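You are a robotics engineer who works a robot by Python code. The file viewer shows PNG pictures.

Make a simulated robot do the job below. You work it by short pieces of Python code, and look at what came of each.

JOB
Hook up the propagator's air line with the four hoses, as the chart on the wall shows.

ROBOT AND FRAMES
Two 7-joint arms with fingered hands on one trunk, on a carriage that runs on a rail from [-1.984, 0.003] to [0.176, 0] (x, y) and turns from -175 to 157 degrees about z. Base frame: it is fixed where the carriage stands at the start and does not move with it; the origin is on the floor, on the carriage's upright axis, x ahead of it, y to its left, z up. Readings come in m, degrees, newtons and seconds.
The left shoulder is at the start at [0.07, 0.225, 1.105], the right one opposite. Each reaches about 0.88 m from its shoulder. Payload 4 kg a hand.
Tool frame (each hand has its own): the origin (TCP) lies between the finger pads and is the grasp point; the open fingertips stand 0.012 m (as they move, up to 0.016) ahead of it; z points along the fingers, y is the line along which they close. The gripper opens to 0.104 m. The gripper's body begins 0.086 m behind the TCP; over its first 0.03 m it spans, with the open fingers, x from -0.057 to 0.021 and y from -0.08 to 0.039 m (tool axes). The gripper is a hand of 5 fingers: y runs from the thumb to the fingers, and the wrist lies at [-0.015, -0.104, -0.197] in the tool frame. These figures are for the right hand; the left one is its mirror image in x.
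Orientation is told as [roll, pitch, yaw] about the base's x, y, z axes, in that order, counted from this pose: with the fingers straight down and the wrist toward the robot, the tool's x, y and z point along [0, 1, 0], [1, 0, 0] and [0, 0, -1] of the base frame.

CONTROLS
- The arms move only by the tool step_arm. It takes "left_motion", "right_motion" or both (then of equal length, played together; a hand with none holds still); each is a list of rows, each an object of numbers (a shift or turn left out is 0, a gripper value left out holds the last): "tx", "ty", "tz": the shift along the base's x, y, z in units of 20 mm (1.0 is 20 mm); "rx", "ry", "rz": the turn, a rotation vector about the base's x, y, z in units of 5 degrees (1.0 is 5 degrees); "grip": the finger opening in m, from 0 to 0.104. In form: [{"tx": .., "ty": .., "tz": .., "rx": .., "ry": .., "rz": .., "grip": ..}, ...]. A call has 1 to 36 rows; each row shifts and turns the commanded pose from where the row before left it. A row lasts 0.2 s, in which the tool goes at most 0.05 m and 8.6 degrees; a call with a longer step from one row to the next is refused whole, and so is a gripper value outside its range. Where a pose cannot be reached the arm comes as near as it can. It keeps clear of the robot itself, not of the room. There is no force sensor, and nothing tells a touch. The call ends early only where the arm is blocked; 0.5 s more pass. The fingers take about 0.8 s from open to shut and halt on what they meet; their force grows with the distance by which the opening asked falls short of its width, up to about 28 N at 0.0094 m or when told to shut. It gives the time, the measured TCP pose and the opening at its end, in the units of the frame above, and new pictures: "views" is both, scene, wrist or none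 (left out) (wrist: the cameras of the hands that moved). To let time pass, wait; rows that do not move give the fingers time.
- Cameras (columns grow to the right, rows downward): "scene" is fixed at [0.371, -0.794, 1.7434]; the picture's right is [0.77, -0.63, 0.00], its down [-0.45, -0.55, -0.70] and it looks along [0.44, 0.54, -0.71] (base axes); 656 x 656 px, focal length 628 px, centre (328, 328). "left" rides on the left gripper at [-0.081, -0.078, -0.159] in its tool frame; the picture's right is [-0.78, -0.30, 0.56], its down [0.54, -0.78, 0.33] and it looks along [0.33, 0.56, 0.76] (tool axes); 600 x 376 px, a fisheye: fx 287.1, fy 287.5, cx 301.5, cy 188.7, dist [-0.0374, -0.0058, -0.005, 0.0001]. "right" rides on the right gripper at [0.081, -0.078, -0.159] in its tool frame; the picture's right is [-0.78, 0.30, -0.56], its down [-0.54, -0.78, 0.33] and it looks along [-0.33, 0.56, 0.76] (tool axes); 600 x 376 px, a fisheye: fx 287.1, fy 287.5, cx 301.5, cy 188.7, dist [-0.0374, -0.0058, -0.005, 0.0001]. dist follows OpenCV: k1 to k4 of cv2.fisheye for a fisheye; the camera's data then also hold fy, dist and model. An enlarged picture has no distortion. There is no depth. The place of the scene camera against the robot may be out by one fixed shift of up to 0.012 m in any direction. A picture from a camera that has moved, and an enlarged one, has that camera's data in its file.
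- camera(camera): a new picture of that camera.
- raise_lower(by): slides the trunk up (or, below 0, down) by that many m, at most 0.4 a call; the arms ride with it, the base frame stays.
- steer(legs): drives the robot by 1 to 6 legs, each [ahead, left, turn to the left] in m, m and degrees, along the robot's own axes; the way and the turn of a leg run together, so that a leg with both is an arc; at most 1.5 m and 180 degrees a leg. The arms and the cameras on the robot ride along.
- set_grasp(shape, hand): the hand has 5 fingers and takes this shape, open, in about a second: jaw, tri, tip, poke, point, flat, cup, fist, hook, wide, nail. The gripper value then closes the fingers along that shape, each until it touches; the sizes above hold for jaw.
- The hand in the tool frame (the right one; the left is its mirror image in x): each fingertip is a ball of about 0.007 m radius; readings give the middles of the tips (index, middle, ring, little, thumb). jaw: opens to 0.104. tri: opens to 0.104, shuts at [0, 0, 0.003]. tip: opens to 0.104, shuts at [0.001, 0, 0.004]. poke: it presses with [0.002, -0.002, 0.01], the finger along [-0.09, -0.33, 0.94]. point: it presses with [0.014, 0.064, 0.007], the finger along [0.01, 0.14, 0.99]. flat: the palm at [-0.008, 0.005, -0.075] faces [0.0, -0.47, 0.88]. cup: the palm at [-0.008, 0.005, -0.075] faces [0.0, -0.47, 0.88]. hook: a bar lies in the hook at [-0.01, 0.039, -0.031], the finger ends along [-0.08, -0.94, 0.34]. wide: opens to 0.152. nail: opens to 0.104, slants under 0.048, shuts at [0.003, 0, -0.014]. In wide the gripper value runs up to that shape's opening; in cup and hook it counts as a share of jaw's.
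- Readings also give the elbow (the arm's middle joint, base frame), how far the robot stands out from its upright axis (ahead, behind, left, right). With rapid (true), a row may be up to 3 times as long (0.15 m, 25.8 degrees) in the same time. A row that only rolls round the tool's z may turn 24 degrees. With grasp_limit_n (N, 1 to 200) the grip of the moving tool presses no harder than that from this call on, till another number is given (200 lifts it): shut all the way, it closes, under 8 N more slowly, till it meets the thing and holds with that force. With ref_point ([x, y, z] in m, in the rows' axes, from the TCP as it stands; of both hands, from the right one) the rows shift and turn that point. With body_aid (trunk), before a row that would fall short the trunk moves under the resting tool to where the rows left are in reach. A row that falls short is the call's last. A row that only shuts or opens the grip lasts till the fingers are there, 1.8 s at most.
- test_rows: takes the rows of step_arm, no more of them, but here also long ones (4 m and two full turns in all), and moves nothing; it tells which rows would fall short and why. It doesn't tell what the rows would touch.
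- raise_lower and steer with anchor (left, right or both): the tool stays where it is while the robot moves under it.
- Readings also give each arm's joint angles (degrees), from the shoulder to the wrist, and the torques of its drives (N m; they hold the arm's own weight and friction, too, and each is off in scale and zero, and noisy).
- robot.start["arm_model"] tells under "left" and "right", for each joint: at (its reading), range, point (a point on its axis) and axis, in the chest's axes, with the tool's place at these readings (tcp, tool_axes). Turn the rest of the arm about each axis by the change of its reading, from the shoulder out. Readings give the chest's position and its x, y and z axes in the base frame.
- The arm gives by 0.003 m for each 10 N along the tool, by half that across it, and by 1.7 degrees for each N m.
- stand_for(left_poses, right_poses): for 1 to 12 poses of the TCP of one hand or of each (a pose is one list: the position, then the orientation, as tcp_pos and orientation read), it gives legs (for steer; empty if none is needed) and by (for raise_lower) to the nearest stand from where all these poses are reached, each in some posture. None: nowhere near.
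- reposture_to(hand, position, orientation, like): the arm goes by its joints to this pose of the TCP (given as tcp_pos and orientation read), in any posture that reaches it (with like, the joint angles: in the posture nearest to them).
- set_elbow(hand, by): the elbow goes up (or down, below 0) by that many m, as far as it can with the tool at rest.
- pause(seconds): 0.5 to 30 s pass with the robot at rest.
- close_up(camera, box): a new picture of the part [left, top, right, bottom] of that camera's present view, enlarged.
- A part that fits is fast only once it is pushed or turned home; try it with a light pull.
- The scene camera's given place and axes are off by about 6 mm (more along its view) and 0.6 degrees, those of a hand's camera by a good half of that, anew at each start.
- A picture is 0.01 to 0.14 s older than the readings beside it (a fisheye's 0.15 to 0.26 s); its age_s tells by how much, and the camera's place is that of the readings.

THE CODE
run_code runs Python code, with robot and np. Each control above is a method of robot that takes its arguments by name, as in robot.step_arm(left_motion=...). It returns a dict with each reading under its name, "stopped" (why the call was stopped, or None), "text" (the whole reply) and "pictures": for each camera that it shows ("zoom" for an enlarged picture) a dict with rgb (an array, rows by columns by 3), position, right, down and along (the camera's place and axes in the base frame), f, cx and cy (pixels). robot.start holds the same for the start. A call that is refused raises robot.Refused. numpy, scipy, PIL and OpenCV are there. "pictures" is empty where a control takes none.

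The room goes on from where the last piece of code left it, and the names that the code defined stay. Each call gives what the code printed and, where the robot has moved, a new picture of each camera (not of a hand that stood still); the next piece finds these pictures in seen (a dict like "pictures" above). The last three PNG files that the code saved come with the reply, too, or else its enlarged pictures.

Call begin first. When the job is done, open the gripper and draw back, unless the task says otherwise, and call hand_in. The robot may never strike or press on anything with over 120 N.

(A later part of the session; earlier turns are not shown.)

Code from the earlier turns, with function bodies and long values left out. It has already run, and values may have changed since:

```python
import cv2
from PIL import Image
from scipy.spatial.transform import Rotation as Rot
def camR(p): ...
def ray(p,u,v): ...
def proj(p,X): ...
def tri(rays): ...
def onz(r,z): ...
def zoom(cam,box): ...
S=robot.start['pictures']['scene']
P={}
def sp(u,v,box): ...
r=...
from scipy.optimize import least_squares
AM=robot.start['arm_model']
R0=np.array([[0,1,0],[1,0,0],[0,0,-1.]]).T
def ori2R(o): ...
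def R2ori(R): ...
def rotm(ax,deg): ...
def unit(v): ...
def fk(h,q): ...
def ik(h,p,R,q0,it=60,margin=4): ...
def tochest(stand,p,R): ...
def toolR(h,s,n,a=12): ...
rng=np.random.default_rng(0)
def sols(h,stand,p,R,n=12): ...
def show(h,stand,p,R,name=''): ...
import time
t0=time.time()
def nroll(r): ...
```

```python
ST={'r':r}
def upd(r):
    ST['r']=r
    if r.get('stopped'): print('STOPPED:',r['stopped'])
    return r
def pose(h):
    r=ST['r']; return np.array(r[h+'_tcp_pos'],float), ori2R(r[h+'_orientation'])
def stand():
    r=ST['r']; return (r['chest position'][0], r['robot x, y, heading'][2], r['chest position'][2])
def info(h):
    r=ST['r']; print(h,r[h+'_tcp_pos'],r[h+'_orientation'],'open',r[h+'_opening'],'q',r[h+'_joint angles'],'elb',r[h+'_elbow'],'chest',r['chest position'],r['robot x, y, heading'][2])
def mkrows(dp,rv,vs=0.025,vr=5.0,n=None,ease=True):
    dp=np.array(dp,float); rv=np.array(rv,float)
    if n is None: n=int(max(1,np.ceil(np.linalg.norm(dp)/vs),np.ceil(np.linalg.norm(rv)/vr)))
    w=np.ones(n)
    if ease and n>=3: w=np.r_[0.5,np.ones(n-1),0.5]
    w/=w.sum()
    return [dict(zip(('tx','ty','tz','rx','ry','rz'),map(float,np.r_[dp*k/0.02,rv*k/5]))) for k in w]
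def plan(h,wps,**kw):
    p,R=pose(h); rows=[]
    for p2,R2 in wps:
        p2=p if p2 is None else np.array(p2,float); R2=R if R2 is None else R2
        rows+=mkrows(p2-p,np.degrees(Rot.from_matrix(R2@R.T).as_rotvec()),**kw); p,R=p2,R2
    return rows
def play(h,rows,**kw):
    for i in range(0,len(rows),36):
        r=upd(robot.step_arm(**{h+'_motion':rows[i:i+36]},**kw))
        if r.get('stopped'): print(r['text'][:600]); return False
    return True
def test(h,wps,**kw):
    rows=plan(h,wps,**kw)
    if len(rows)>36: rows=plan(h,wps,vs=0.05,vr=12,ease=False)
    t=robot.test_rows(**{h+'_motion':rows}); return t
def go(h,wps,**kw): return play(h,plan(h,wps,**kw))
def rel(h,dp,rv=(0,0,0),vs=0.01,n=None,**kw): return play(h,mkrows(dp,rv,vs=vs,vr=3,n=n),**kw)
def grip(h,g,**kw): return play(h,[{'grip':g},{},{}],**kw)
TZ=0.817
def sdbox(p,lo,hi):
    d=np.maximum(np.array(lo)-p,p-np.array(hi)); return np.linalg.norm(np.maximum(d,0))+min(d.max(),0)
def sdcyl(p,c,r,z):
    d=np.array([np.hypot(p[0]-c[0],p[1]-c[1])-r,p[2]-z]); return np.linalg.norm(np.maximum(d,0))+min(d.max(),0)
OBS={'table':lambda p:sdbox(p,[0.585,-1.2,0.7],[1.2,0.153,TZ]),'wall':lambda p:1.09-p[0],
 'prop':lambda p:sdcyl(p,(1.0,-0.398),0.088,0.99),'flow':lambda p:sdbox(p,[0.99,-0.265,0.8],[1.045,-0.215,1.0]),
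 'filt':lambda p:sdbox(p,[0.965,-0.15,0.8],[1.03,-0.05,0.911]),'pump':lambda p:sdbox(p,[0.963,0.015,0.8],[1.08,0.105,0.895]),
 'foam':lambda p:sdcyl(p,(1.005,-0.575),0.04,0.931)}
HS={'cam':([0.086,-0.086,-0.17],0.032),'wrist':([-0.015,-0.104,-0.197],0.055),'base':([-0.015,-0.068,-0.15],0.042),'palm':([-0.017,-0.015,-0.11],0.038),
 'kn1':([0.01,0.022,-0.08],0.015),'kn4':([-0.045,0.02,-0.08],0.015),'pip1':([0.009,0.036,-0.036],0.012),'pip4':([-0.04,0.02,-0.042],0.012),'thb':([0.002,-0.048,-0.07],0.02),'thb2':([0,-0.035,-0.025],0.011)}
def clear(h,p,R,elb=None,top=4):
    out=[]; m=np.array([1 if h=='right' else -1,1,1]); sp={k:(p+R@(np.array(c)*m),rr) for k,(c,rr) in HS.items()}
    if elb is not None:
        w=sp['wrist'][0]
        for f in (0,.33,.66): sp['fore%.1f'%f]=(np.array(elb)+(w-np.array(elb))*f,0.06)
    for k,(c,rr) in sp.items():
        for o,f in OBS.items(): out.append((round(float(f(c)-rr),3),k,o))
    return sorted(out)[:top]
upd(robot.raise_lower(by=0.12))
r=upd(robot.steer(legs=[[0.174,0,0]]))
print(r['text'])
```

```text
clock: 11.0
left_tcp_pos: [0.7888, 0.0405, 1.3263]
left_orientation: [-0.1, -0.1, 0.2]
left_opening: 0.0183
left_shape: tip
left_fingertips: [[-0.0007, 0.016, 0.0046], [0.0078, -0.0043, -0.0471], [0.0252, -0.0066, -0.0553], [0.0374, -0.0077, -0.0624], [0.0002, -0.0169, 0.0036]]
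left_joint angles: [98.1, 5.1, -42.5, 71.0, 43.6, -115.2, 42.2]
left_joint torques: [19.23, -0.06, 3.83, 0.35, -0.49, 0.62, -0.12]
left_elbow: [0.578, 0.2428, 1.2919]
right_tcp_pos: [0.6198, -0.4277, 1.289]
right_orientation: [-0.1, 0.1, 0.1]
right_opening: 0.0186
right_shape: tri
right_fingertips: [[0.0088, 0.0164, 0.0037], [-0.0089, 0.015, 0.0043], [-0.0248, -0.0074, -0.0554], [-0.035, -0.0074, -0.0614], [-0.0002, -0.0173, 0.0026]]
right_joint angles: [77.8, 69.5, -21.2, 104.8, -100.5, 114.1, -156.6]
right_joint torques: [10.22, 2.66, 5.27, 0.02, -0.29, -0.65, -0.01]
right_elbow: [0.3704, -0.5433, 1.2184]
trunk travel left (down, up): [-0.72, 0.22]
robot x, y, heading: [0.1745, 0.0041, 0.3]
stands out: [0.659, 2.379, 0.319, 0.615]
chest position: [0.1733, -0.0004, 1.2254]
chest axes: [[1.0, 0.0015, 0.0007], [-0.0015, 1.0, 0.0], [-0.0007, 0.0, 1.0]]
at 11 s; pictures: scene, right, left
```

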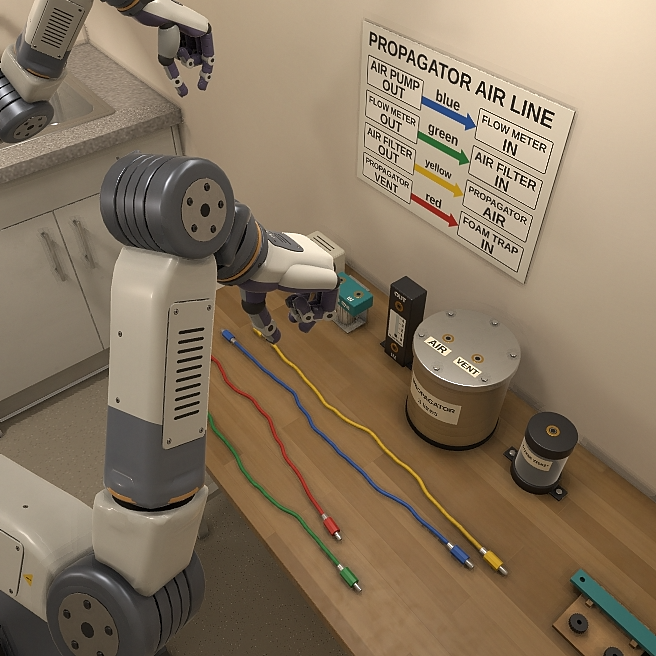

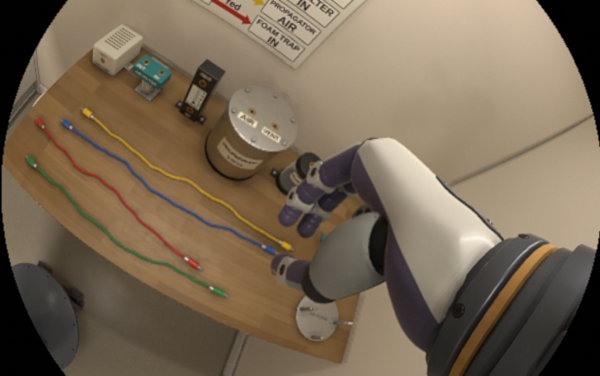

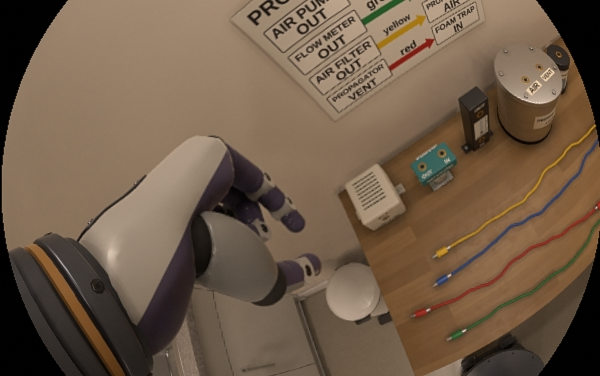

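```python
NRM={k:np.array([0,0,1.]) for k in P}
for k in ('pumpOUT','flowIN','flowOUT'): NRM[k]=np.array([-1.,0,0])
def campic(cam): return robot.camera(camera=cam)['pictures'][cam]
def zoomat(cam,X,pic=None,half=None):
    pic=pic or campic(cam); u,v=proj(pic,X); H,W=pic['rgb'].shape[:2]
    half=half or (55 if cam=='scene' else 40)
    if not(3<u<W-3 and 3<v<H-3): return None
    u=np.clip(u,half,W-half); v=np.clip(v,half,H-half)
    return zoom(cam,[u-half,v-half,u+half,v+half])
def ring(z,X,n,search=0.016):
    # rectify the port's plane and find the ring's centre by its colour
    n=np.array(n,float); e1=unit(np.cross(n,[0,1,0])); e2=np.cross(n,e1); res=0.0002; N=300
    g=(np.arange(N)-N/2)*res; A,B=np.meshgrid(g,g); W=X+A[...,None]*e1+B[...,None]*e2
    c=(W-z['position'])@camR(z); U=z['cx']+z['f']*c[...,0]/c[...,2]; V=z['cy']+z.get('fy',z['f'])*c[...,1]/c[...,2]
    im=cv2.remap(z['rgb'],(U-0.5).astype('f4'),(V-0.5).astype('f4'),cv2.INTER_LINEAR).astype('f4')
    o=np.clip((im[...,0]-im[...,2])/(im[...,0]+im[...,2]+20),0,1)
    k=np.arange(-62,63)*res; rr=np.hypot(*np.meshgrid(k,k))
    a=((rr>0.0065)&(rr<0.0095))*1.; b=((rr>0.0105)&(rr<0.012))*1.; d=(rr<0.0055)*1.
    K=(a/a.sum()-0.5*b/b.sum()-0.5*d/d.sum()).astype('f4')
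    s=cv2.filter2D(o,-1,K); s[np.hypot(A,B)>search]=-1
    j,i=np.unravel_index(s.argmax(),s.shape)
    Xc=X+g[i]*e1+g[j]*e2
    # refine on the outer edge
    cx,cy=float(i),float(j)
    for it in range(2):
        th=np.linspace(0,2*np.pi,72,endpoint=False); rs=np.arange(40,60,0.5)
        pr=cv2.remap(cv2.GaussianBlur(o,(0,0),1.2),(cx+np.outer(np.cos(th),rs)).astype('f4'),(cy+np.outer(np.sin(th),rs)).astype('f4'),cv2.INTER_LINEAR)
        gr=-np.gradient(pr,axis=1); re=rs[gr.argmax(1)]
        f=least_squares(lambda w:w[0]+w[1]*np.cos(th)+w[2]*np.sin(th)+w[3]*np.cos(2*th)+w[4]*np.sin(2*th)-re,[50,0,0,0,0],loss='soft_l1',f_scale=0.7)
        cx+=f.x[1]; cy+=f.x[2]
    Xc=X+(cx-N/2)*res*e1+(cy-N/2)*res*e2
    vis=im.astype('u1').copy(); cv2.circle(vis,(int(round(cx)),int(round(cy))),int(f.x[0]),(0,255,0),1); cv2.drawMarker(vis,(int(round(cx)),int(round(cy))),(255,0,0),0,8,1)
    return Xc,float(s.max()),f.x[0]*res,float(np.abs(f.fun).mean()),vis[75:225,75:225] if False else cv2.getRectSubPix(vis,(140,140),(cx,cy))
OB=[]
def survey(cam,names=None,save=None):
    pic=campic(cam); vs=[]
    for k in names or P:
        if NRM[k]@unit(pic['position']-P[k])<0.3: continue
        z=zoomat(cam,P[k],pic)
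        if z is None: continue
        Xc,s,rad,fit,vis=ring(z,P[k],NRM[k])
        ok=s>0.15 and fit<1.0
        print(cam,k,np.round((Xc-P[k])*1000,1),'s%.2f r%.4f fit%.2f'%(s,rad,fit),ok)
        if ok:
            o=dict(cam=cam,name=k,pos=np.array(z['position']),R=camR(z),d=unit(Xc-z['position']),clock=ST['r']['clock']); OB.append(o)
        vs.append(vis)
    return vs
def sheet(vs,name='sheet.png',cols=8):
    vs=list(vs)
    while len(vs)%cols: vs.append(np.zeros_like(vs[0]))
    Image.fromarray(np.vstack([np.hstack(vs[i:i+cols]) for i in range(0,len(vs),cols)])).save(name)
t0=time.time()
vs=survey('scene')+survey('left')+survey('right'); sheet(vs); print(time.time()-t0)
```

```text
scene pumpOUT [ 0.   6.9 -8.7] s0.01 r0.0102 fit4.31 False
scene filtOUT [ 0.3 -0.2  0. ] s0.28 r0.0093 fit1.81 False
scene filtIN [ 0.1 -0.2  0. ] s0.51 r0.0095 fit0.31 True
scene flowOUT [ 0.  -1.6  3.1] s0.44 r0.0098 fit1.48 False
scene flowIN [ 0.  -1.3  3.2] s0.40 r0.0102 fit2.28 False
scene AIR [2.3 2.2 0. ] s0.46 r0.0097 fit0.35 True
scene VENT [2.  1.8 0. ] s0.47 r0.0097 fit0.35 True
scene foam [1.8 0.9 0. ] s0.49 r0.0103 fit0.33 True
left pumpOUT [  0.   -1.4 -10.3] s0.35 r0.0097 fit0.54 True
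left filtOUT [-2.3 -3.5  0. ] s0.52 r0.0098 fit0.22 True
left filtIN [-1.6 -3.6  0. ] s0.50 r0.0098 fit0.27 True
left flowOUT [ 0.  -7.2  0.4] s0.31 r0.0103 fit2.56 False
left flowIN [ 0.  -7.3  1.2] s0.24 r0.0109 fit2.65 False
left AIR [ -0.7 -18.9   0. ] s0.08 r0.0098 fit0.97 False
left VENT [ 6.7 -6.5  0. ] s0.05 r0.0101 fit4.14 False
left foam [ 8.6 -9.1  0. ] s0.06 r0.0103 fit4.31 False
right pumpOUT [  0.    1.6 -15.3] s0.03 r0.0104 fit5.22 False
right filtOUT [-14.8   1.    0. ] s0.45 r0.0095 fit0.40 True
right filtIN [-14.2   1.5   0. ] s0.45 r0.0095 fit0.30 True
right flowOUT [  0.    3.7 -12. ] s0.46 r0.0105 fit1.38 False
right flowIN [  0.    4.  -13.8] s0.39 r0.0108 fit1.62 False
right AIR [-8.2 -1.7  0. ] s0.44 r0.0097 fit0.25 True
right VENT [-8.  -1.3  0. ] s0.44 r0.0096 fit0.32 True
right foam [-6.3 -0.7  0. ] s0.21 r0.0101 fit2.98 False
33.81788110733032
at 11 s; pictures: sheet.png
```

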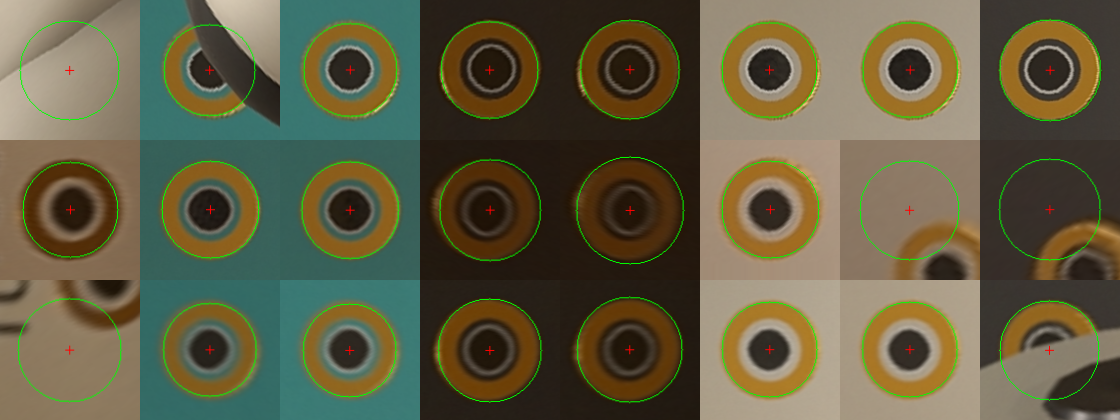

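```python
import inspect
def ring(z,X,n,search=0.024):
    n=np.array(n,float); e1=unit(np.cross(n,[0,1,0])); e2=np.cross(n,e1); res=0.0002; N=380
    g=(np.arange(N)-N/2)*res; A,B=np.meshgrid(g,g); W=X+A[...,None]*e1+B[...,None]*e2
    c=(W-z['position'])@camR(z); U=z['cx']+z['f']*c[...,0]/c[...,2]; V=z['cy']+z.get('fy',z['f'])*c[...,1]/c[...,2]
    im=cv2.remap(z['rgb'],(U-0.5).astype('f4'),(V-0.5).astype('f4'),cv2.INTER_LINEAR).astype('f4')
    o=np.clip((im[...,0]-im[...,2])/(im[...,0]+im[...,2]+60),0,1)
    k=np.arange(-62,63)*res; rr=np.hypot(*np.meshgrid(k,k))
    a=((rr>0.0065)&(rr<0.0095))*1.; b=((rr>0.0105)&(rr<0.012))*1.; d=(rr<0.0055)*1.
    K=(a/a.sum()-0.5*b/b.sum()-0.5*d/d.sum()).astype('f4')
    s=cv2.filter2D(o,-1,K); s[np.hypot(A,B)>search]=-1
    j,i=np.unravel_index(s.argmax(),s.shape); cx,cy=float(i),float(j)
    imb=cv2.GaussianBlur(im,(0,0),1.2)
    for it in range(3):
        th=np.linspace(0,2*np.pi,72,endpoint=False); rs=np.arange(22,40,0.5)
        pr=cv2.remap(imb,(cx+np.outer(np.cos(th),rs)).astype('f4'),(cy+np.outer(np.sin(th),rs)).astype('f4'),cv2.INTER_LINEAR)
        gr=np.gradient(pr[...,0]-pr[...,2],axis=1); re=rs[gr.argmax(1)]
        f=least_squares(lambda w:w[0]+w[1]*np.cos(th)+w[2]*np.sin(th)+w[3]*np.cos(2*th)+w[4]*np.sin(2*th)-re,[30,0,0,0,0],loss='soft_l1',f_scale=0.7)
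        cx+=f.x[1]; cy+=f.x[2]
    Xc=X+(cx-N/2)*res*e1+(cy-N/2)*res*e2
    vis=im.astype('u1').copy(); cv2.circle(vis,(int(round(cx)),int(round(cy))),int(f.x[0]),(0,255,0),1); cv2.drawMarker(vis,(int(round(cx)),int(round(cy))),(255,0,0),0,8,1)
    return Xc,float(s.max()),f.x[0]*res,float(np.abs(f.fun).mean()),cv2.getRectSubPix(vis,(140,140),(cx,cy))
OB.clear()
vs=survey('scene')+survey('left')+survey('right'); sheet(vs)
# nominal camera mounts
CM={}
for h,sx in (('right',1),('left',-1)):
    pic=campic(h); p,R=pose(h); CM[h]=(R.T@(pic['position']-p),R.T@camR(pic),{k:v for k,v in pic.items() if k not in('rgb',)})
    print(h,CM[h][0],CM[h][1].T)
def fakecam(h,p,R):
    d=dict(CM[h][2]); Rc=R@CM[h][1]; d.update(position=p+R@CM[h][0],right=Rc[:,0],down=Rc[:,1],along=Rc[:,2]); return d
def visible(h,c,X):
    u,v=proj(c,X)
    if not(25<v<350 and np.hypot(u-300,v-188)<255): return False
    return v<120 or (u>345 if h=='left' else u<255)
def views(h,N,q0,box,obox):
    out=[]; st=stand()
    for _ in range(N):
        p=rng.uniform(*box); o=rng.uniform(*obox); R=ori2R(o); c=fakecam(h,p,R)
        vis=[k for k in P if visible(h,c,P[k]) and NRM[k]@unit(c['position']-P[k])>0.4 and np.linalg.norm(c['position']-P[k])<0.55]
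        if len(vis)<4: continue
        q,e=ik(h,*tochest(st,p,R),q0,margin=12)
        if e>1e-3: continue
        el=fk(h,q)[2][3]@rotm([0,0,1],st[1]).T+[st[0],0,st[2]]
        cl=clear(h,p,R,el)[0]
        if cl[0]<0.08 or min(f(p) for f in OBS.values())<0.1: continue
        out.append((p,o,q,vis))
    return out
VL=views('left',1500,[45,45,-70,80,20,-50,70],([0.6,-0.25,0.98],[0.92,0.2,1.2]),([-50,-60,-100],[50,20,20]))
VR=views('right',1500,[45,45,-70,80,20,-50,70],([0.6,-0.6,0.98],[0.92,-0.1,1.2]),([-50,-60,-20],[50,20,100]))
def diverse(V,n):
    S_=[max(V,key=lambda v:len(v[3]))]
    while len(S_)<n:
        S_.append(max(V,key=lambda v:min(np.linalg.norm(v[1]-s[1])/200+np.linalg.norm(v[0]-s[0]) for s in S_)+0.02*len(v[3])))
    return S_
DL=diverse(VL,6); DR=diverse(VR,6)
for D in (DL,DR):
    print()
    for p,o,q,vis in D: print(np.round(p,3),np.round(o),np.round(q),vis)
```

```text
scene pumpOUT [ 0.  21.7 -1. ] s0.00 r0.0061 fit4.06 False
scene filtOUT [-0.5  0.5  0. ] s0.23 r0.0066 fit1.80 False
scene filtIN [ 0.1 -0.2  0. ] s0.43 r0.0062 fit0.29 True
scene flowOUT [ 0.  -1.4  3. ] s0.37 r0.0061 fit0.16 True
scene flowIN [ 0.  -1.2  3.5] s0.34 r0.0061 fit0.25 True
scene AIR [2.3 2.2 0. ] s0.39 r0.0063 fit0.14 True
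scene VENT [2.  1.8 0. ] s0.40 r0.0063 fit0.11 True
scene foam [1.9 0.9 0. ] s0.42 r0.0062 fit0.12 True
left pumpOUT [  0.   -1.2 -10.7] s0.26 r0.0060 fit1.49 False
left filtOUT [-2.2 -3.5  0. ] s0.44 r0.0063 fit0.18 True
left filtIN [-1.5 -3.6  0. ] s0.42 r0.0063 fit0.22 True
left flowOUT [ 0.  -7.3  1.2] s0.26 r0.0062 fit0.31 True
left flowIN [ 0.  -7.2  1.6] s0.21 r0.0062 fit0.55 True
left AIR [ -0.8 -18.8   0. ] s0.32 r0.0064 fit0.39 True
left VENT [ -0.5 -19.1   0. ] s0.24 r0.0062 fit0.93 True
left foam [  1.1 -21.9   0. ] s0.22 r0.0062 fit0.66 True
right pumpOUT [  0.    0.6 -22.3] s0.04 r0.0058 fit3.66 False
right filtOUT [-14.7   1.    0. ] s0.37 r0.0062 fit0.30 True
right filtIN [-14.1   1.6   0. ] s0.38 r0.0062 fit0.27 True
right flowOUT [  0.    3.7 -11.6] s0.38 r0.0062 fit0.21 True
right flowIN [  0.    3.9 -13.6] s0.33 r0.0063 fit0.31 True
right AIR [-8.2 -1.7  0. ] s0.38 r0.0063 fit0.24 True
right VENT [-7.9 -1.3  0. ] s0.37 r0.0062 fit0.24 True
right foam [-5.7 -0.4  0. ] s0.18 r0.0056 fit1.74 False
right [ 0.0835 -0.0791 -0.1579] [[-0.7776  0.296  -0.5547]
 [-0.5346 -0.7756  0.3356]
 [-0.3309  0.5575  0.7614]]
left [-0.0822 -0.0779 -0.1593] [[-0.7758 -0.2987  0.5558]
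 [ 0.5358 -0.7771  0.3302]
 [ 0.3333  0.554   0.7629]]

[ 0.845 -0.049  1.124] [ 18. -28. -34.] [ 78.  17. -72.  95.  24. -66.  43.] ['pumpOUT', 'filtOUT', 'filtIN', 'flowOUT', 'flowIN', 'AIR', 'VENT']
[ 0.635 -0.156  1.027] [-39.  17.  -7.] [ 66.  13. -70. 106.  54. -73.  96.] ['pumpOUT', 'filtOUT', 'filtIN', 'flowIN']
[0.903 0.087 1.02 ] [ 49.  17. -83.] [ 87.  28. -92.  81.  62. -44. -43.] ['pumpOUT', 'filtIN', 'flowOUT', 'flowIN']
[0.844 0.13  1.125] [-24. -21.  12.] [ 69.  40. -58. 106.  32. -69.  75.] ['pumpOUT', 'filtOUT', 'filtIN', 'flowOUT']
[ 0.799 -0.224  1.187] [ 42. -26. -85.] [ 92.   4. -83.  83.  42. -35.  13.] ['flowOUT', 'flowIN', 'AIR', 'VENT']
[0.826 0.109 1.14 ] [ 49. -49. -71.] [ 59.  51. -64. 112. -17. -21.  57.] ['pumpOUT', 'filtOUT', 'filtIN', 'flowOUT']

[ 0.899 -0.446  1.19 ] [-17. -18.  25.] [ 88.  58. -64.  70.  80. -55. -19.] ['filtOUT', 'filtIN', 'flowOUT', 'flowIN', 'AIR', 'VENT', 'foam']
[ 0.687 -0.102  1.102] [ 20.   9. -18.] [ 88.  46. -74. 121.  67. -87.  99.] ['pumpOUT', 'filtOUT', 'filtIN', 'flowOUT', 'AIR']
[ 0.813 -0.114  1.197] [-50.  20.  70.] [102.  34. -82. 100.  65. -75. -26.] ['filtOUT', 'filtIN', 'flowOUT', 'AIR', 'VENT']
[ 0.874 -0.169  1.027] [-30. -46. -10.] [ 52.  17. -62.  88. -36. -92.  59.] ['filtOUT', 'filtIN', 'flowOUT', 'flowIN']
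[ 0.715 -0.536  1.046] [27. 12.  0.] [ 65.  75. -54.  65. 107. -77.  -3.] ['flowOUT', 'AIR', 'VENT', 'foam']
[ 0.773 -0.283  1.086] [ 34. -46. -13.] [ 21.  72. -32. 120. -15. -25. 109.] ['filtOUT', 'filtIN', 'flowOUT', 'flowIN']
at 11 s; pictures: sheet.png
```

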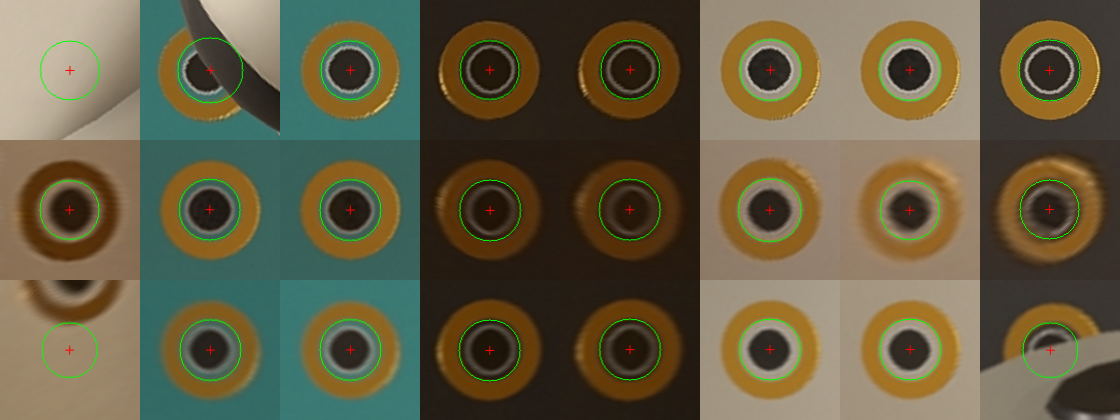

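```python
p,o,q,vis=DL[0]
t=test('left',[(p,ori2R(o))]); print(t.keys()); print(t['text'])
go('left',[(p,ori2R(o))],vs=0.035,vr=6); info('left')
vs=survey('left',vis); sheet(vs)
```

```text
dict_keys(['stopped', 'text', 'every row is in reach', 'left fingertips at the last pose, as now bent (base frame)', 'pictures'])
every row is in reach
left fingertips at the last pose, as now bent (base frame): [[0.862, -0.058, 1.128], [0.823, -0.041, 1.164], [0.824, -0.024, 1.174], [0.824, -0.014, 1.183], [0.837, -0.041, 1.114]]
left [0.8493, -0.0494, 1.1232] [17.9, -27.7, -34.3] open 0.0183 q [75.6, 16.1, -68.7, 94.5, 22.4, -67.4, 40.2] elb [0.5641, 0.302, 1.1477] chest [0.1745, 0.0007, 1.2269] 0.3
left pumpOUT [ 0.  -4.  -0.4] s0.35 r0.0064 fit0.29 True
left filtOUT [ 1.1 -5.1  0. ] s0.44 r0.0063 fit0.19 True
left filtIN [ 0.9 -5.4  0. ] s0.45 r0.0063 fit0.23 True
left flowOUT [ 0.  -7.9  4.5] s0.41 r0.0062 fit0.10 True
left flowIN [ 0.  -8.2  4.8] s0.37 r0.0062 fit0.19 True
left AIR [ 16.6 -15.7   0. ] s0.04 r0.0061 fit3.70 False
left VENT [-2.  18.1  0. ] s0.04 r0.0070 fit4.58 False
at 13 s; pictures: scene, left, sheet.png
```

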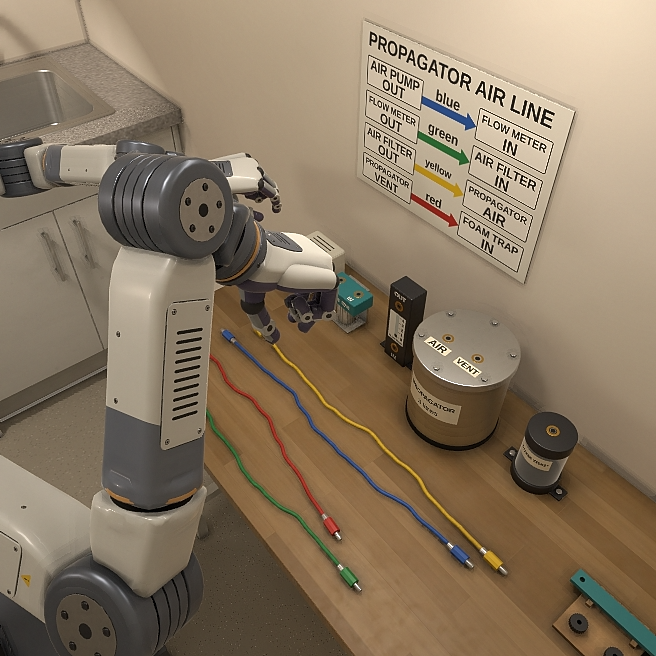

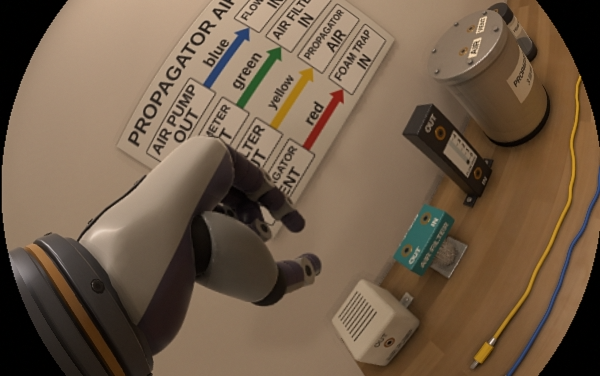

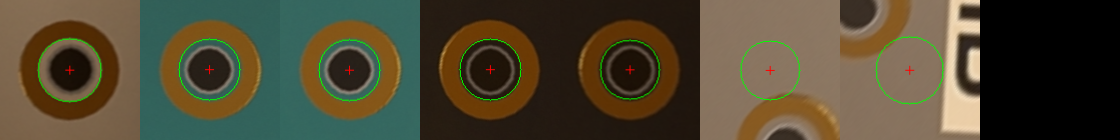

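```python
CMD={h:pose(h) for h in ('left','right')}
LOG=[]
def play(h,rows,**kw):
    for i in range(0,len(rows),36):
        rs=rows[i:i+36]
        r=upd(robot.step_arm(**{h+'_motion':rs},**kw))
        if r.get('stopped'):
            print(r['text'][:400]); CMD[h]=pose(h); return False
        p,R=CMD[h]
        for w in rs:
            p=p+0.02*np.array([w.get(k,0) for k in('tx','ty','tz')])
            R=Rot.from_rotvec(np.radians(5)*np.array([w.get(k,0) for k in('rx','ry','rz')])).as_matrix()@R
        CMD[h]=(p,R)
    return True
def plan(h,wps,**kw):
    p,R=CMD[h]; rows=[]
    for p2,R2 in wps:
        p2=p if p2 is None else np.array(p2,float); R2=R if R2 is None else R2
        rows+=mkrows(p2-p,np.degrees(Rot.from_matrix(R2@R.T).as_rotvec()),**kw); p,R=p2,R2
    return rows
def campose(h,pic=None):
    pic=pic or campic(h); R=camR(pic)@CM[h][1].T
    return pic['position']-R@(np.array([0.081*(1 if h=='right' else -1),-0.078,-0.159])),R
def dev(h,pic=None):
    p,R=CMD[h]; p1,R1=pose(h); p2,R2=campose(h,pic)
    f=lambda a,b:np.round(np.degrees(Rot.from_matrix(a@b.T).as_rotvec()),2)
    print(h,'read-cmd',np.round((p1-p)*1000,1),f(R1,R),'cam-cmd',np.round((p2-p)*1000,1),f(R2,R))
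vs=[]
for i in (4,1,2,5,3):
    p,o,q,vis=DL[i]
    if i==4: p=p+[0,0.07,-0.03]
    wps=[(p,ori2R(o))]
    t=test('left',wps); print(i,t['text'].split('\n')[0])
    if 'every row is in reach' not in t: continue
    if not go('left',wps,vs=0.035,vr=6): break
    dev('left'); n0=len(OB)
    c=campic('left'); vis=[k for k in P if visible('left',c,P[k])]
    vs+=survey('left',vis)
    for ob in OB[n0:]: ob['cmd']=CMD['left']; ob['read']=pose('left')
sheet(vs); info('left')
```

```text
4 every row is in reach
left read-cmd [-0.2 -0.5  1.3] [-0.07  0.1   0.19] cam-cmd [-1.2  0.3 -0.4] [-0.14  0.05  0.13]
left filtIN [-0.  -4.1  0. ] s0.42 r0.0063 fit0.22 True
left flowOUT [ 0.  -6.7  4.3] s0.40 r0.0062 fit0.12 True
left flowIN [ 0.  -7.5  4.1] s0.37 r0.0062 fit0.15 True
left AIR [ 16.2 -17.5   0. ] s0.04 r0.0059 fit3.67 False
left VENT [ 2.5 18.3  0. ] s0.04 r0.0068 fit3.26 False
left foam [-10.   -3.9   0. ] s0.01 r0.0064 fit3.75 False
1 every row is in reach
left read-cmd [ 0.1 -0.5  1.5] [0.08 0.04 0.05] cam-cmd [-0.5 -0.3  0.7] [ 0.09 -0.09  0.17]
left pumpOUT [ 0.   2.2 -1.2] s0.33 r0.0064 fit0.48 True
left filtOUT [-0.2  1.2  0. ] s0.42 r0.0063 fit0.27 True
left filtIN [-0.5  1.2  0. ] s0.43 r0.0062 fit0.20 True
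left flowIN [ 0.  -0.7  3.9] s0.37 r0.0062 fit0.22 True
2 every row is in reach
left read-cmd [ 1.4 -2.5  1.7] [ 0.07  0.17 -0.11] cam-cmd [ 1.2 -1.   1. ] [-0.02  0.14 -0.09]
left pumpOUT [ 0.  -3.   5.8] s0.37 r0.0062 fit0.19 True
left filtIN [-0.4 -4.3  0. ] s0.37 r0.0063 fit0.18 True
left flowOUT [  0.  -11.5  -0.3] s0.31 r0.0063 fit0.19 True
left flowIN [ 0.  -7.5  0.6] s0.33 r0.0063 fit0.18 True
5 every row is in reach
left read-cmd [-0.7 -2.1  2.3] [-0.13 -0.12 -0.12] cam-cmd [ 0.7 -1.2  0.8] [-0.16 -0.12 -0.18]
left pumpOUT [  0.  -11.5   6.5] s0.30 r0.0062 fit0.64 True
left filtOUT [  4.1 -21.3   0. ] s0.06 r0.0063 fit4.36 False
left filtIN [  8.8 -19.5   0. ] s0.06 r0.0056 fit3.42 False
left flowOUT [ 0.  -8.6 18.5] s0.32 r0.0061 fit0.23 True
left flowIN [  0.  -10.6  20. ] s0.30 r0.0061 fit0.38 True
3 every row is in reach
left read-cmd [ 0.5 -2.1  1.7] [-0.36  0.03 -0.12] cam-cmd [-0.5 -2.   0.7] [-0.27 -0.    0.04]
left pumpOUT [  0.   -6.9 -14.1] s0.30 r0.0066 fit0.28 True
left filtOUT [-4.  -4.8  0. ] s0.44 r0.0062 fit0.17 True
left filtIN [-2.4 -4.7  0. ] s0.44 r0.0062 fit0.25 True
left flowOUT [ 0.  -6.4  5.2] s0.29 r0.0062 fit0.26 True
left flowIN [  0.  -10.2   2.7] s0.27 r0.0063 fit0.31 True
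left [0.8449, 0.128, 1.1269] [-24.2, -20.9, 12.3] open 0.0183 q [45.4, 11.8, -16.8, 106.5, 14.0, -84.6, 39.9] elb [0.4949, 0.2862, 1.0027] chest [0.1736, -0.0, 1.2241] 0.3
at 31 s; pictures: scene, left, sheet.png
```

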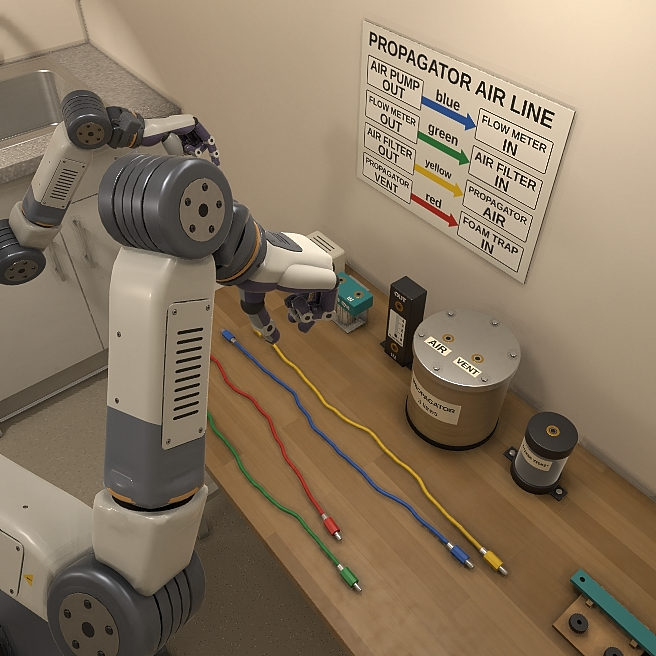

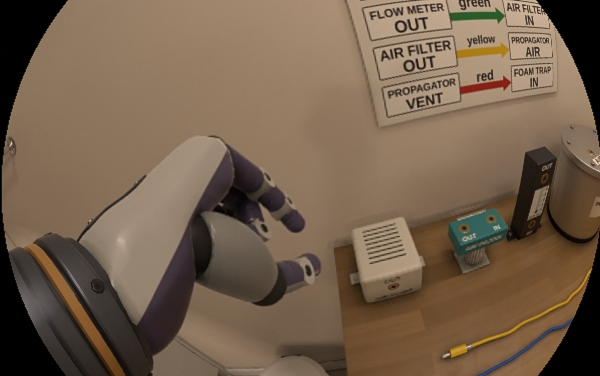

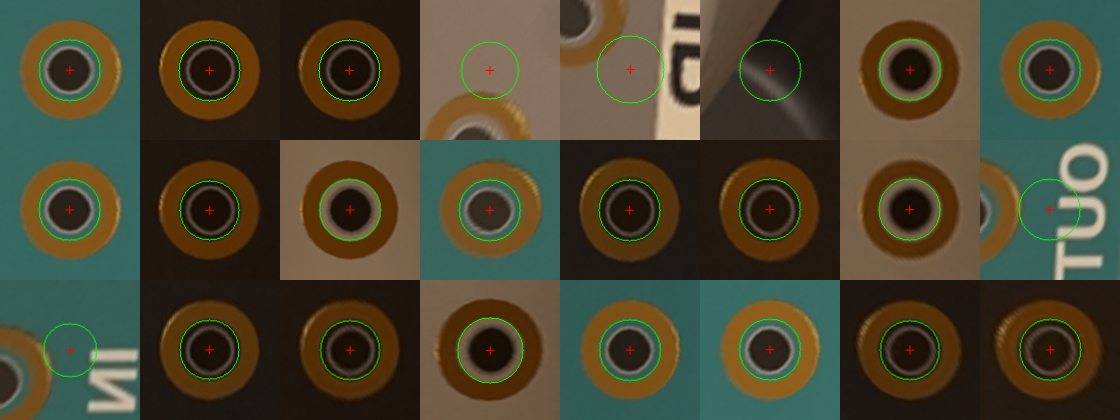

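```python
names=list(P); cams=['scene','left','right']
CAL={c:np.zeros(7) for c in cams}
def corr(ob,cal,loc=None):
    R=ob['R']; dc=R.T@ob['d']; dc=unit([dc[0]/dc[2]*(1+cal[6]),dc[1]/dc[2]*(1+cal[6]),1])
    pos=ob['pos']+R@cal[:3]; R2=R@Rot.from_rotvec(cal[3:6]).as_matrix()
    if loc is not None: pos=pos+loc[:3]; R2=Rot.from_rotvec(loc[3:]).as_matrix()@R2
    return pos,R2@dc
def BA(fs=1e-5,verbose=True):
    global PB
    keys=sorted({(o['cam'],o['clock']) for o in OB if o['cam']!='scene'})
    def unpack(x):
        return {k:x[3*i:3*i+3] for i,k in enumerate(names)},{c:x[24+7*i:31+7*i] for i,c in enumerate(cams)},{k:x[45+6*i:51+6*i] for i,k in enumerate(keys)}
    def res(x):
        Pp,C,L=unpack(x); out=[]
        for ob in OB:
            o,d=corr(ob,C[ob['cam']],L.get((ob['cam'],ob['clock']))); v=Pp[ob['name']]-o
            out.append(np.cross(v,d)/(0.00015+0.0003*np.linalg.norm(v)))
        for c in cams:
            s=np.array([.01]*3+[.012]*3+[fs]) if c=='scene' else np.array([.004]*3+[.008]*3+[fs]); out.append(C[c]/s)
        for k in keys: out.append(L[k]/np.array([.0008]*3+[.002]*3))
        return np.concatenate(out)
    x0=np.r_[np.concatenate([P[k] for k in names]),np.concatenate([CAL[c] for c in cams]),np.zeros(6*len(keys))]
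    f=least_squares(res,x0,x_scale=0.001,loss='soft_l1',f_scale=2); Pp,C,L=unpack(f.x)
    cov=np.linalg.inv(f.jac.T@f.jac); sd=np.sqrt(np.diag(cov))
    if verbose:
        print('cost',f.cost,'n',len(OB))
        for i,k in enumerate(names): print(k,Pp[k],'sd',np.round(sd[3*i:3*i+3]*1000,1))
        for c in cams: print(c,np.round(C[c][:3]*1000,1),np.round(np.degrees(C[c][3:6]),2),round(C[c][6],4))
        for k in keys: print(k,np.round(L[k][:3]*1000,1),np.round(np.degrees(L[k][3:]),2))
        print('res',np.round(np.linalg.norm(f.fun[:3*len(OB)].reshape(-1,3),axis=1),1))
    return Pp,C,L
Pp,C,L=BA()
Pp,C,L=BA(fs=0.02)
z=zoom('left',[480,150,560,230]); c=campic('left'); print({k:v for k,v in z.items() if k!='rgb'}); print({k:v for k,v in c.items() if k!='rgb'})
```

```text
cost 89.10717028686966 n 43
pumpOUT [0.9588 0.053  0.8627] sd [1.7 1.2 1.9]
filtOUT [ 0.9915 -0.0799  0.9154] sd [1.7 1.3 1.8]
filtIN [ 0.9911 -0.1338  0.9155] sd [1.6 1.3 1.7]
flowOUT [ 0.9856 -0.2466  0.9686] sd [1.6 1.5 1.6]
flowIN [ 0.9858 -0.2463  0.8601] sd [1.7 1.6 2. ]
AIR [ 0.9657 -0.3767  1.0051] sd [1.8 1.8 1.8]
VENT [ 0.9687 -0.436   1.0054] sd [1.9 2.1 1.9]
foam [ 0.9918 -0.5793  0.9485] sd [2.3 2.8 2.4]
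scene [-1.   3.3  4.2] [ 0.11  0.1  -0.07] -0.0
left [ 1.5 -0.5  1.7] [0.35 0.2  0.39] -0.0
right [ 4.2 -1.6  0.4] [-0.    0.41  0.58] 0.0
('left', 11.0) [ 0.5  0.2 -0.5] [ 0.09 -0.03  0.03]
('left', 13.3) [-0.2  0.6  0.7] [-0.11 -0.05  0.28]
('left', 15.6) [0.5 0.1 0.6] [-0.05 -0.15  0.07]
('left', 20.1) [-1.  -0.4  0.5] [ 0.    0.06 -0.11]
('left', 25.1) [-0.4 -0.6 -0.5] [-1.79  0.13  0.51]
('left', 28.1) [-0.4  0.3 -0.8] [ 1.03  0.18 -0.18]
('left', 31.1) [ 0.8 -0.2 -0. ] [ 0.33 -0.44 -0.62]
('right', 11.0) [ 0.1 -0.1  0.1] [-0.   -0.02 -0.03]
res [0.2 0.4 0.1 0.2 0.3 0.2 0.8 0.3 0.7 0.5 0.  0.2 0.2 0.2 0.5 0.3 0.5 0.1 0.2 0.6 0.7 0.5 1.  0.4 0.5 0.2 0.6 0.7 0.1 0.2 1.  1.9 0.4 1.3 0.4 0.8 0.9
 1.2 1.8 0.2 0.3 2.3 0.8]
cost 86.09913600246982 n 43
pumpOUT [0.9601 0.0522 0.8602] sd [1.8 1.2 2.2]
filtOUT [ 0.9923 -0.0809  0.9138] sd [1.7 1.3 1.9]
filtIN [ 0.9919 -0.1349  0.9139] sd [1.7 1.4 1.9]
flowOUT [ 0.9862 -0.248   0.9672] sd [1.6 1.6 1.8]
flowIN [ 0.9866 -0.2478  0.8584] sd [1.8 1.8 2.3]
AIR [ 0.9657 -0.3785  1.0046] sd [1.8 2.1 1.9]
VENT [ 0.9685 -0.438   1.0053] sd [1.9 2.4 2. ]
foam [ 0.9914 -0.5816  0.9487] sd [2.4 3.2 2.6]
scene [-1.4  4.   1.9] [ 0.07  0.18 -0.11] -0.0008
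left [ 1.8 -0.3 -2.3] [0.42 0.36 0.36] -0.014
right [ 4.2 -0.6  1.1] [-0.07  0.55  0.59] 0.004
('left', 11.0) [ 0.4  0.1 -0.4] [ 0.05 -0.01  0.02]
('left', 13.3) [-0.4  0.6  0.8] [-0.14 -0.03  0.3 ]
('left', 15.6) [0.6 0.1 0.6] [-0.03 -0.15  0.06]
('left', 20.1) [-0.7 -0.2  0.4] [ 0.02  0.04 -0.07]
('left', 25.1) [-0.5 -0.4 -0.4] [-1.86  0.12  0.38]
('left', 28.1) [-0.3  0.2 -0.8] [ 1.12  0.14 -0.17]
('left', 31.1) [ 0.9 -0.3 -0.1] [ 0.36 -0.31 -0.53]
('right', 11.0) [ 0.1 -0.1  0.1] [-0.01 -0.02 -0.04]
res [0.5 0.5 0.1 0.2 0.3 0.2 0.5 0.2 0.9 0.4 0.  0.2 0.2 0.3 0.5 0.6 0.6 0.1 0.3 0.8 0.9 0.6 1.3 0.3 0.3 0.3 0.4 0.8 0.2 0.2 0.7 2.  0.2 1.2 0.4 0.8 0.9
 0.8 1.7 0.5 0.2 1.9 0.5]
{'position': array([0.7124, 0.0899, 1.2644]), 'right': array([-0.0047, -0.9586, -0.2847]), 'down': array([-0.6032,  0.2297, -0.7638]), 'along': array([ 0.7975,  0.1682, -0.5793]), 'f': 916.1, 'cx': -670.5, 'cy': 293.2, 'age_s': 0.235}
{'position': array([0.7124, 0.0899, 1.2644]), 'right': array([-0.0047, -0.9586, -0.2847]), 'down': array([-0.6032,  0.2297, -0.7638]), 'along': array([ 0.7975,  0.1682, -0.5793]), 'f': 287.1, 'cx': 301.5, 'cy': 188.7, 'fy': 287.5, 'dist': array([-0.0374, -0.0058, -0.005 ,  0.0001]), 'model': 'fisheye', 'age_s': 0.235}
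at 31 s; pictures: 141_zoom.png
```

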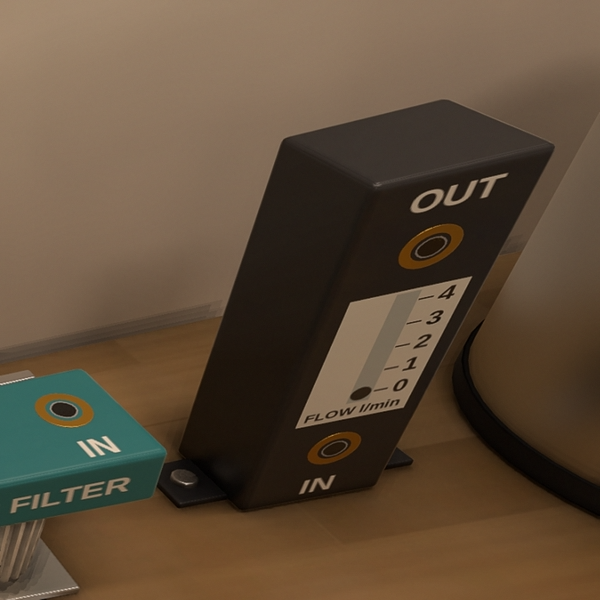

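```python
upd(robot.pause(seconds=1.0)); dev('left')
vs=survey('left',['pumpOUT','filtOUT','filtIN','flowOUT','flowIN']); sheet(vs)
```

```text
left read-cmd [ 0.5 -2.1  1.6] [-0.29  0.15 -0.19] cam-cmd [-0.5 -2.   0.6] [-0.15 -0.08 -0.01]
left pumpOUT [ 0.  -4.  -6.5] s0.33 r0.0064 fit0.28 True
left filtOUT [-2.4 -3.2  0. ] s0.45 r0.0063 fit0.23 True
left filtIN [-1.9 -2.6  0. ] s0.43 r0.0062 fit0.22 True
left flowOUT [ 0.  -6.3  1.9] s0.30 r0.0062 fit0.21 True
left flowIN [ 0.  -6.5  2. ] s0.26 r0.0062 fit0.46 True
at 32 s; pictures: scene, sheet.png
```

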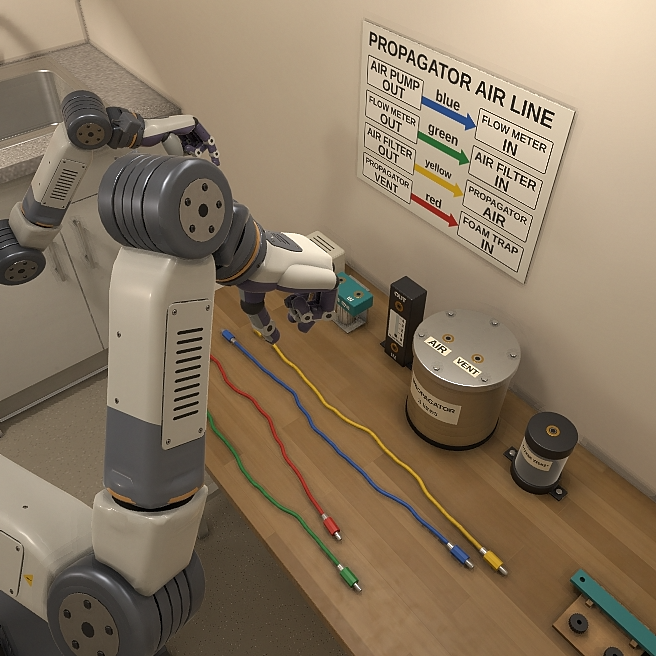

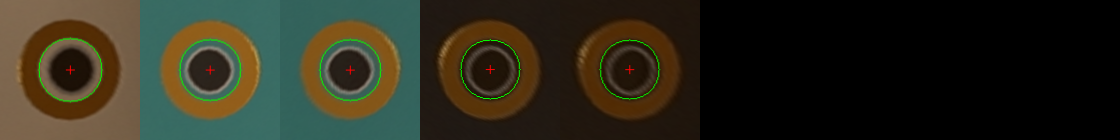

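```python
for ob in OB:
    ob['loose']=ob['cam']!='scene' and ob['clock']<31.5
def BA(fs=1e-5,verbose=True):
    keys=sorted({(o['cam'],o['clock'],o.get('loose',False)) for o in OB if o['cam']!='scene'})
    def unpack(x):
        return {k:x[3*i:3*i+3] for i,k in enumerate(names)},{c:x[24+7*i:31+7*i] for i,c in enumerate(cams)},{k[:2]:x[45+6*i:51+6*i] for i,k in enumerate(keys)}
    def res(x):
        Pp,C,L=unpack(x); out=[]
        for ob in OB:
            o,d=corr(ob,C[ob['cam']],L.get((ob['cam'],ob['clock']))); v=Pp[ob['name']]-o
            out.append(np.cross(v,d)/(0.0001+0.0002*np.linalg.norm(v)))
        for c in cams:
            s=np.array([.01]*3+[.012]*3+[fs]) if c=='scene' else np.array([.004]*3+[.008]*3+[fs]); out.append(C[c]/s)
        for k in keys: out.append(L[k[:2]]/np.array([.0007]*3+[.0017]*3)/(12 if k[2] else 1))
        return np.concatenate(out)
    x0=np.r_[np.concatenate([P[k] for k in names]),np.concatenate([CAL[c] for c in cams]),np.zeros(6*len(keys))]
    f=least_squares(res,x0,x_scale=0.001,loss='soft_l1',f_scale=2,max_nfev=25); Pp,C,L=unpack(f.x)
    sd=np.sqrt(np.diag(np.linalg.inv(f.jac.T@f.jac)))
    if verbose:
        print('cost',f.cost,'n',len(OB))
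        for i,k in enumerate(names): print(k,Pp[k],'sd',np.round(sd[3*i:3*i+3]*1000,1))
        for i,c in enumerate(cams): print(c,np.round(C[c][:3]*1000,1),np.round(np.degrees(C[c][3:6]),2),round(C[c][6],4),'sd',np.round(sd[24+7*i:27+7*i]*1000,1))
        for k in keys:
            if not k[2]: print(k,np.round(L[k[:2]][:3]*1000,1),np.round(np.degrees(L[k[:2]][3:]),2))
        print('res',np.round(np.linalg.norm(f.fun[:3*len(OB)].reshape(-1,3),axis=1),1))
    return Pp,C,L
P.update({k:v.copy() for k,v in Pp.items()})
def settle(t=0.8): return upd(robot.pause(seconds=t))
vs=[]
for i in (5,2,0,4,1):
    p,o,q,vis=DL[i]
    if i==4: p=p+[0,0.07,-0.03]
    wps=[(p,ori2R(o))]
    t=test('left',wps); print(i,t['text'].split('\n')[0])
    if 'every row is in reach' not in t: continue
    if not go('left',wps,vs=0.035,vr=6): break
    settle(); dev('left'); n0=len(OB)
    c=campic('left'); vis=[k for k in P if visible('left',c,P[k])]
    vs+=survey('left',vis)
    for ob in OB[n0:]: ob['cmd']=CMD['left']; ob['read']=pose('left')
sheet(vs)
wps=[([0.68,0.05,1.1],ori2R([-10,0,0])),([0.66,0.38,1.12],ori2R([0,0,0]))]
t=test('left',wps); print(t['text'].split('\n')[0])
if 'every row is in reach' in t: go('left',wps,vs=0.04,vr=6)
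info('left')
```

```text
5 every row is in reach
left read-cmd [ 0.1 -0.6  2.4] [-0.31  0.09 -0.02] cam-cmd [0.9 0.4 1.4] [-0.35 -0.08  0.06]
left pumpOUT [ 0.   3.6 -0.6] s0.30 r0.0062 fit0.59 True
left filtOUT [1.6 2.7 0. ] s0.36 r0.0063 fit0.20 True
left filtIN [2.2 2.1 0. ] s0.35 r0.0064 fit0.27 True
left flowOUT [0.  5.1 2.2] s0.32 r0.0061 fit0.25 True
left flowIN [0.  4.1 1.8] s0.30 r0.0061 fit0.31 True
2 every row is in reach
left read-cmd [ 0.4 -1.6  2.1] [ 0.09 -0.02  0.23] cam-cmd [ 0.3  0.  -0.4] [-0.2  -0.05  0.06]
left pumpOUT [ 0.  -1.1 -1. ] s0.36 r0.0063 fit0.16 True
left filtIN [ 1.8 -2.9  0. ] s0.37 r0.0063 fit0.20 True
left flowOUT [0. 0. 2.] s0.31 r0.0061 fit0.20 True
left flowIN [ 0.  -1.   1.5] s0.34 r0.0062 fit0.26 True
0 every row is in reach
left read-cmd [-1.6 -0.9  2.2] [ 0.06 -0.03 -0.06] cam-cmd [-1.6 -0.7  1.1] [-0.07 -0.19 -0.06]
left pumpOUT [ 0.   5.4 -2. ] s0.35 r0.0064 fit0.28 True
left filtOUT [0.1 3.8 0. ] s0.44 r0.0062 fit0.19 True
left filtIN [0.7 3.4 0. ] s0.45 r0.0062 fit0.21 True
left flowOUT [0.  4.  1.6] s0.41 r0.0061 fit0.13 True
left flowIN [0.  3.4 1.4] s0.37 r0.0061 fit0.14 True
left AIR [2.4 4.1 0. ] s0.27 r0.0062 fit0.37 True
left VENT [2.6 4.8 0. ] s0.24 r0.0061 fit0.55 True
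4 every row is in reach
left read-cmd [ 0.6 -1.3  3.1] [-0.25 -0.1   0.08] cam-cmd [-0.9 -0.1  2.5] [-0.49 -0.18  0.08]
left filtIN [2.8 3.1 0. ] s0.42 r0.0063 fit0.18 True
left flowOUT [0.  4.3 3.2] s0.39 r0.0061 fit0.15 True
left flowIN [0.  3.4 2.8] s0.37 r0.0061 fit0.14 True
left AIR [6.  1.5 0. ] s0.26 r0.0062 fit0.30 True
left VENT [6.6 1.  0. ] s0.23 r0.0062 fit0.47 True
left foam [6.9 0.9 0. ] s0.16 r0.0061 fit0.56 True
1 every row is in reach
left read-cmd [ 1.8 -1.3  3.7] [-0.04 -0.14  0.08] cam-cmd [ 1.1 -2.4  2.6] [ 0.03 -0.21  0.21]
left pumpOUT [ 0.   8.1 -1.4] s0.33 r0.0063 fit0.42 True
left filtOUT [-0.9  6.7  0. ] s0.42 r0.0062 fit0.20 True
left filtIN [-0.5  6.7  0. ] s0.43 r0.0062 fit0.20 True
left flowIN [ 0.   7.2 -0.1] s0.37 r0.0061 fit0.13 True
every row is in reach
left [0.662, 0.3781, 1.1227] [0.2, -0.3, -0.2] open 0.0183 q [60.2, 81.1, -39.2, 119.5, 74.9, -80.4, 35.1] elb [0.3055, 0.5583, 1.2029] chest [0.1742, 0.0001, 1.2247] 0.3
at 56 s; pictures: scene, left, sheet.png
```

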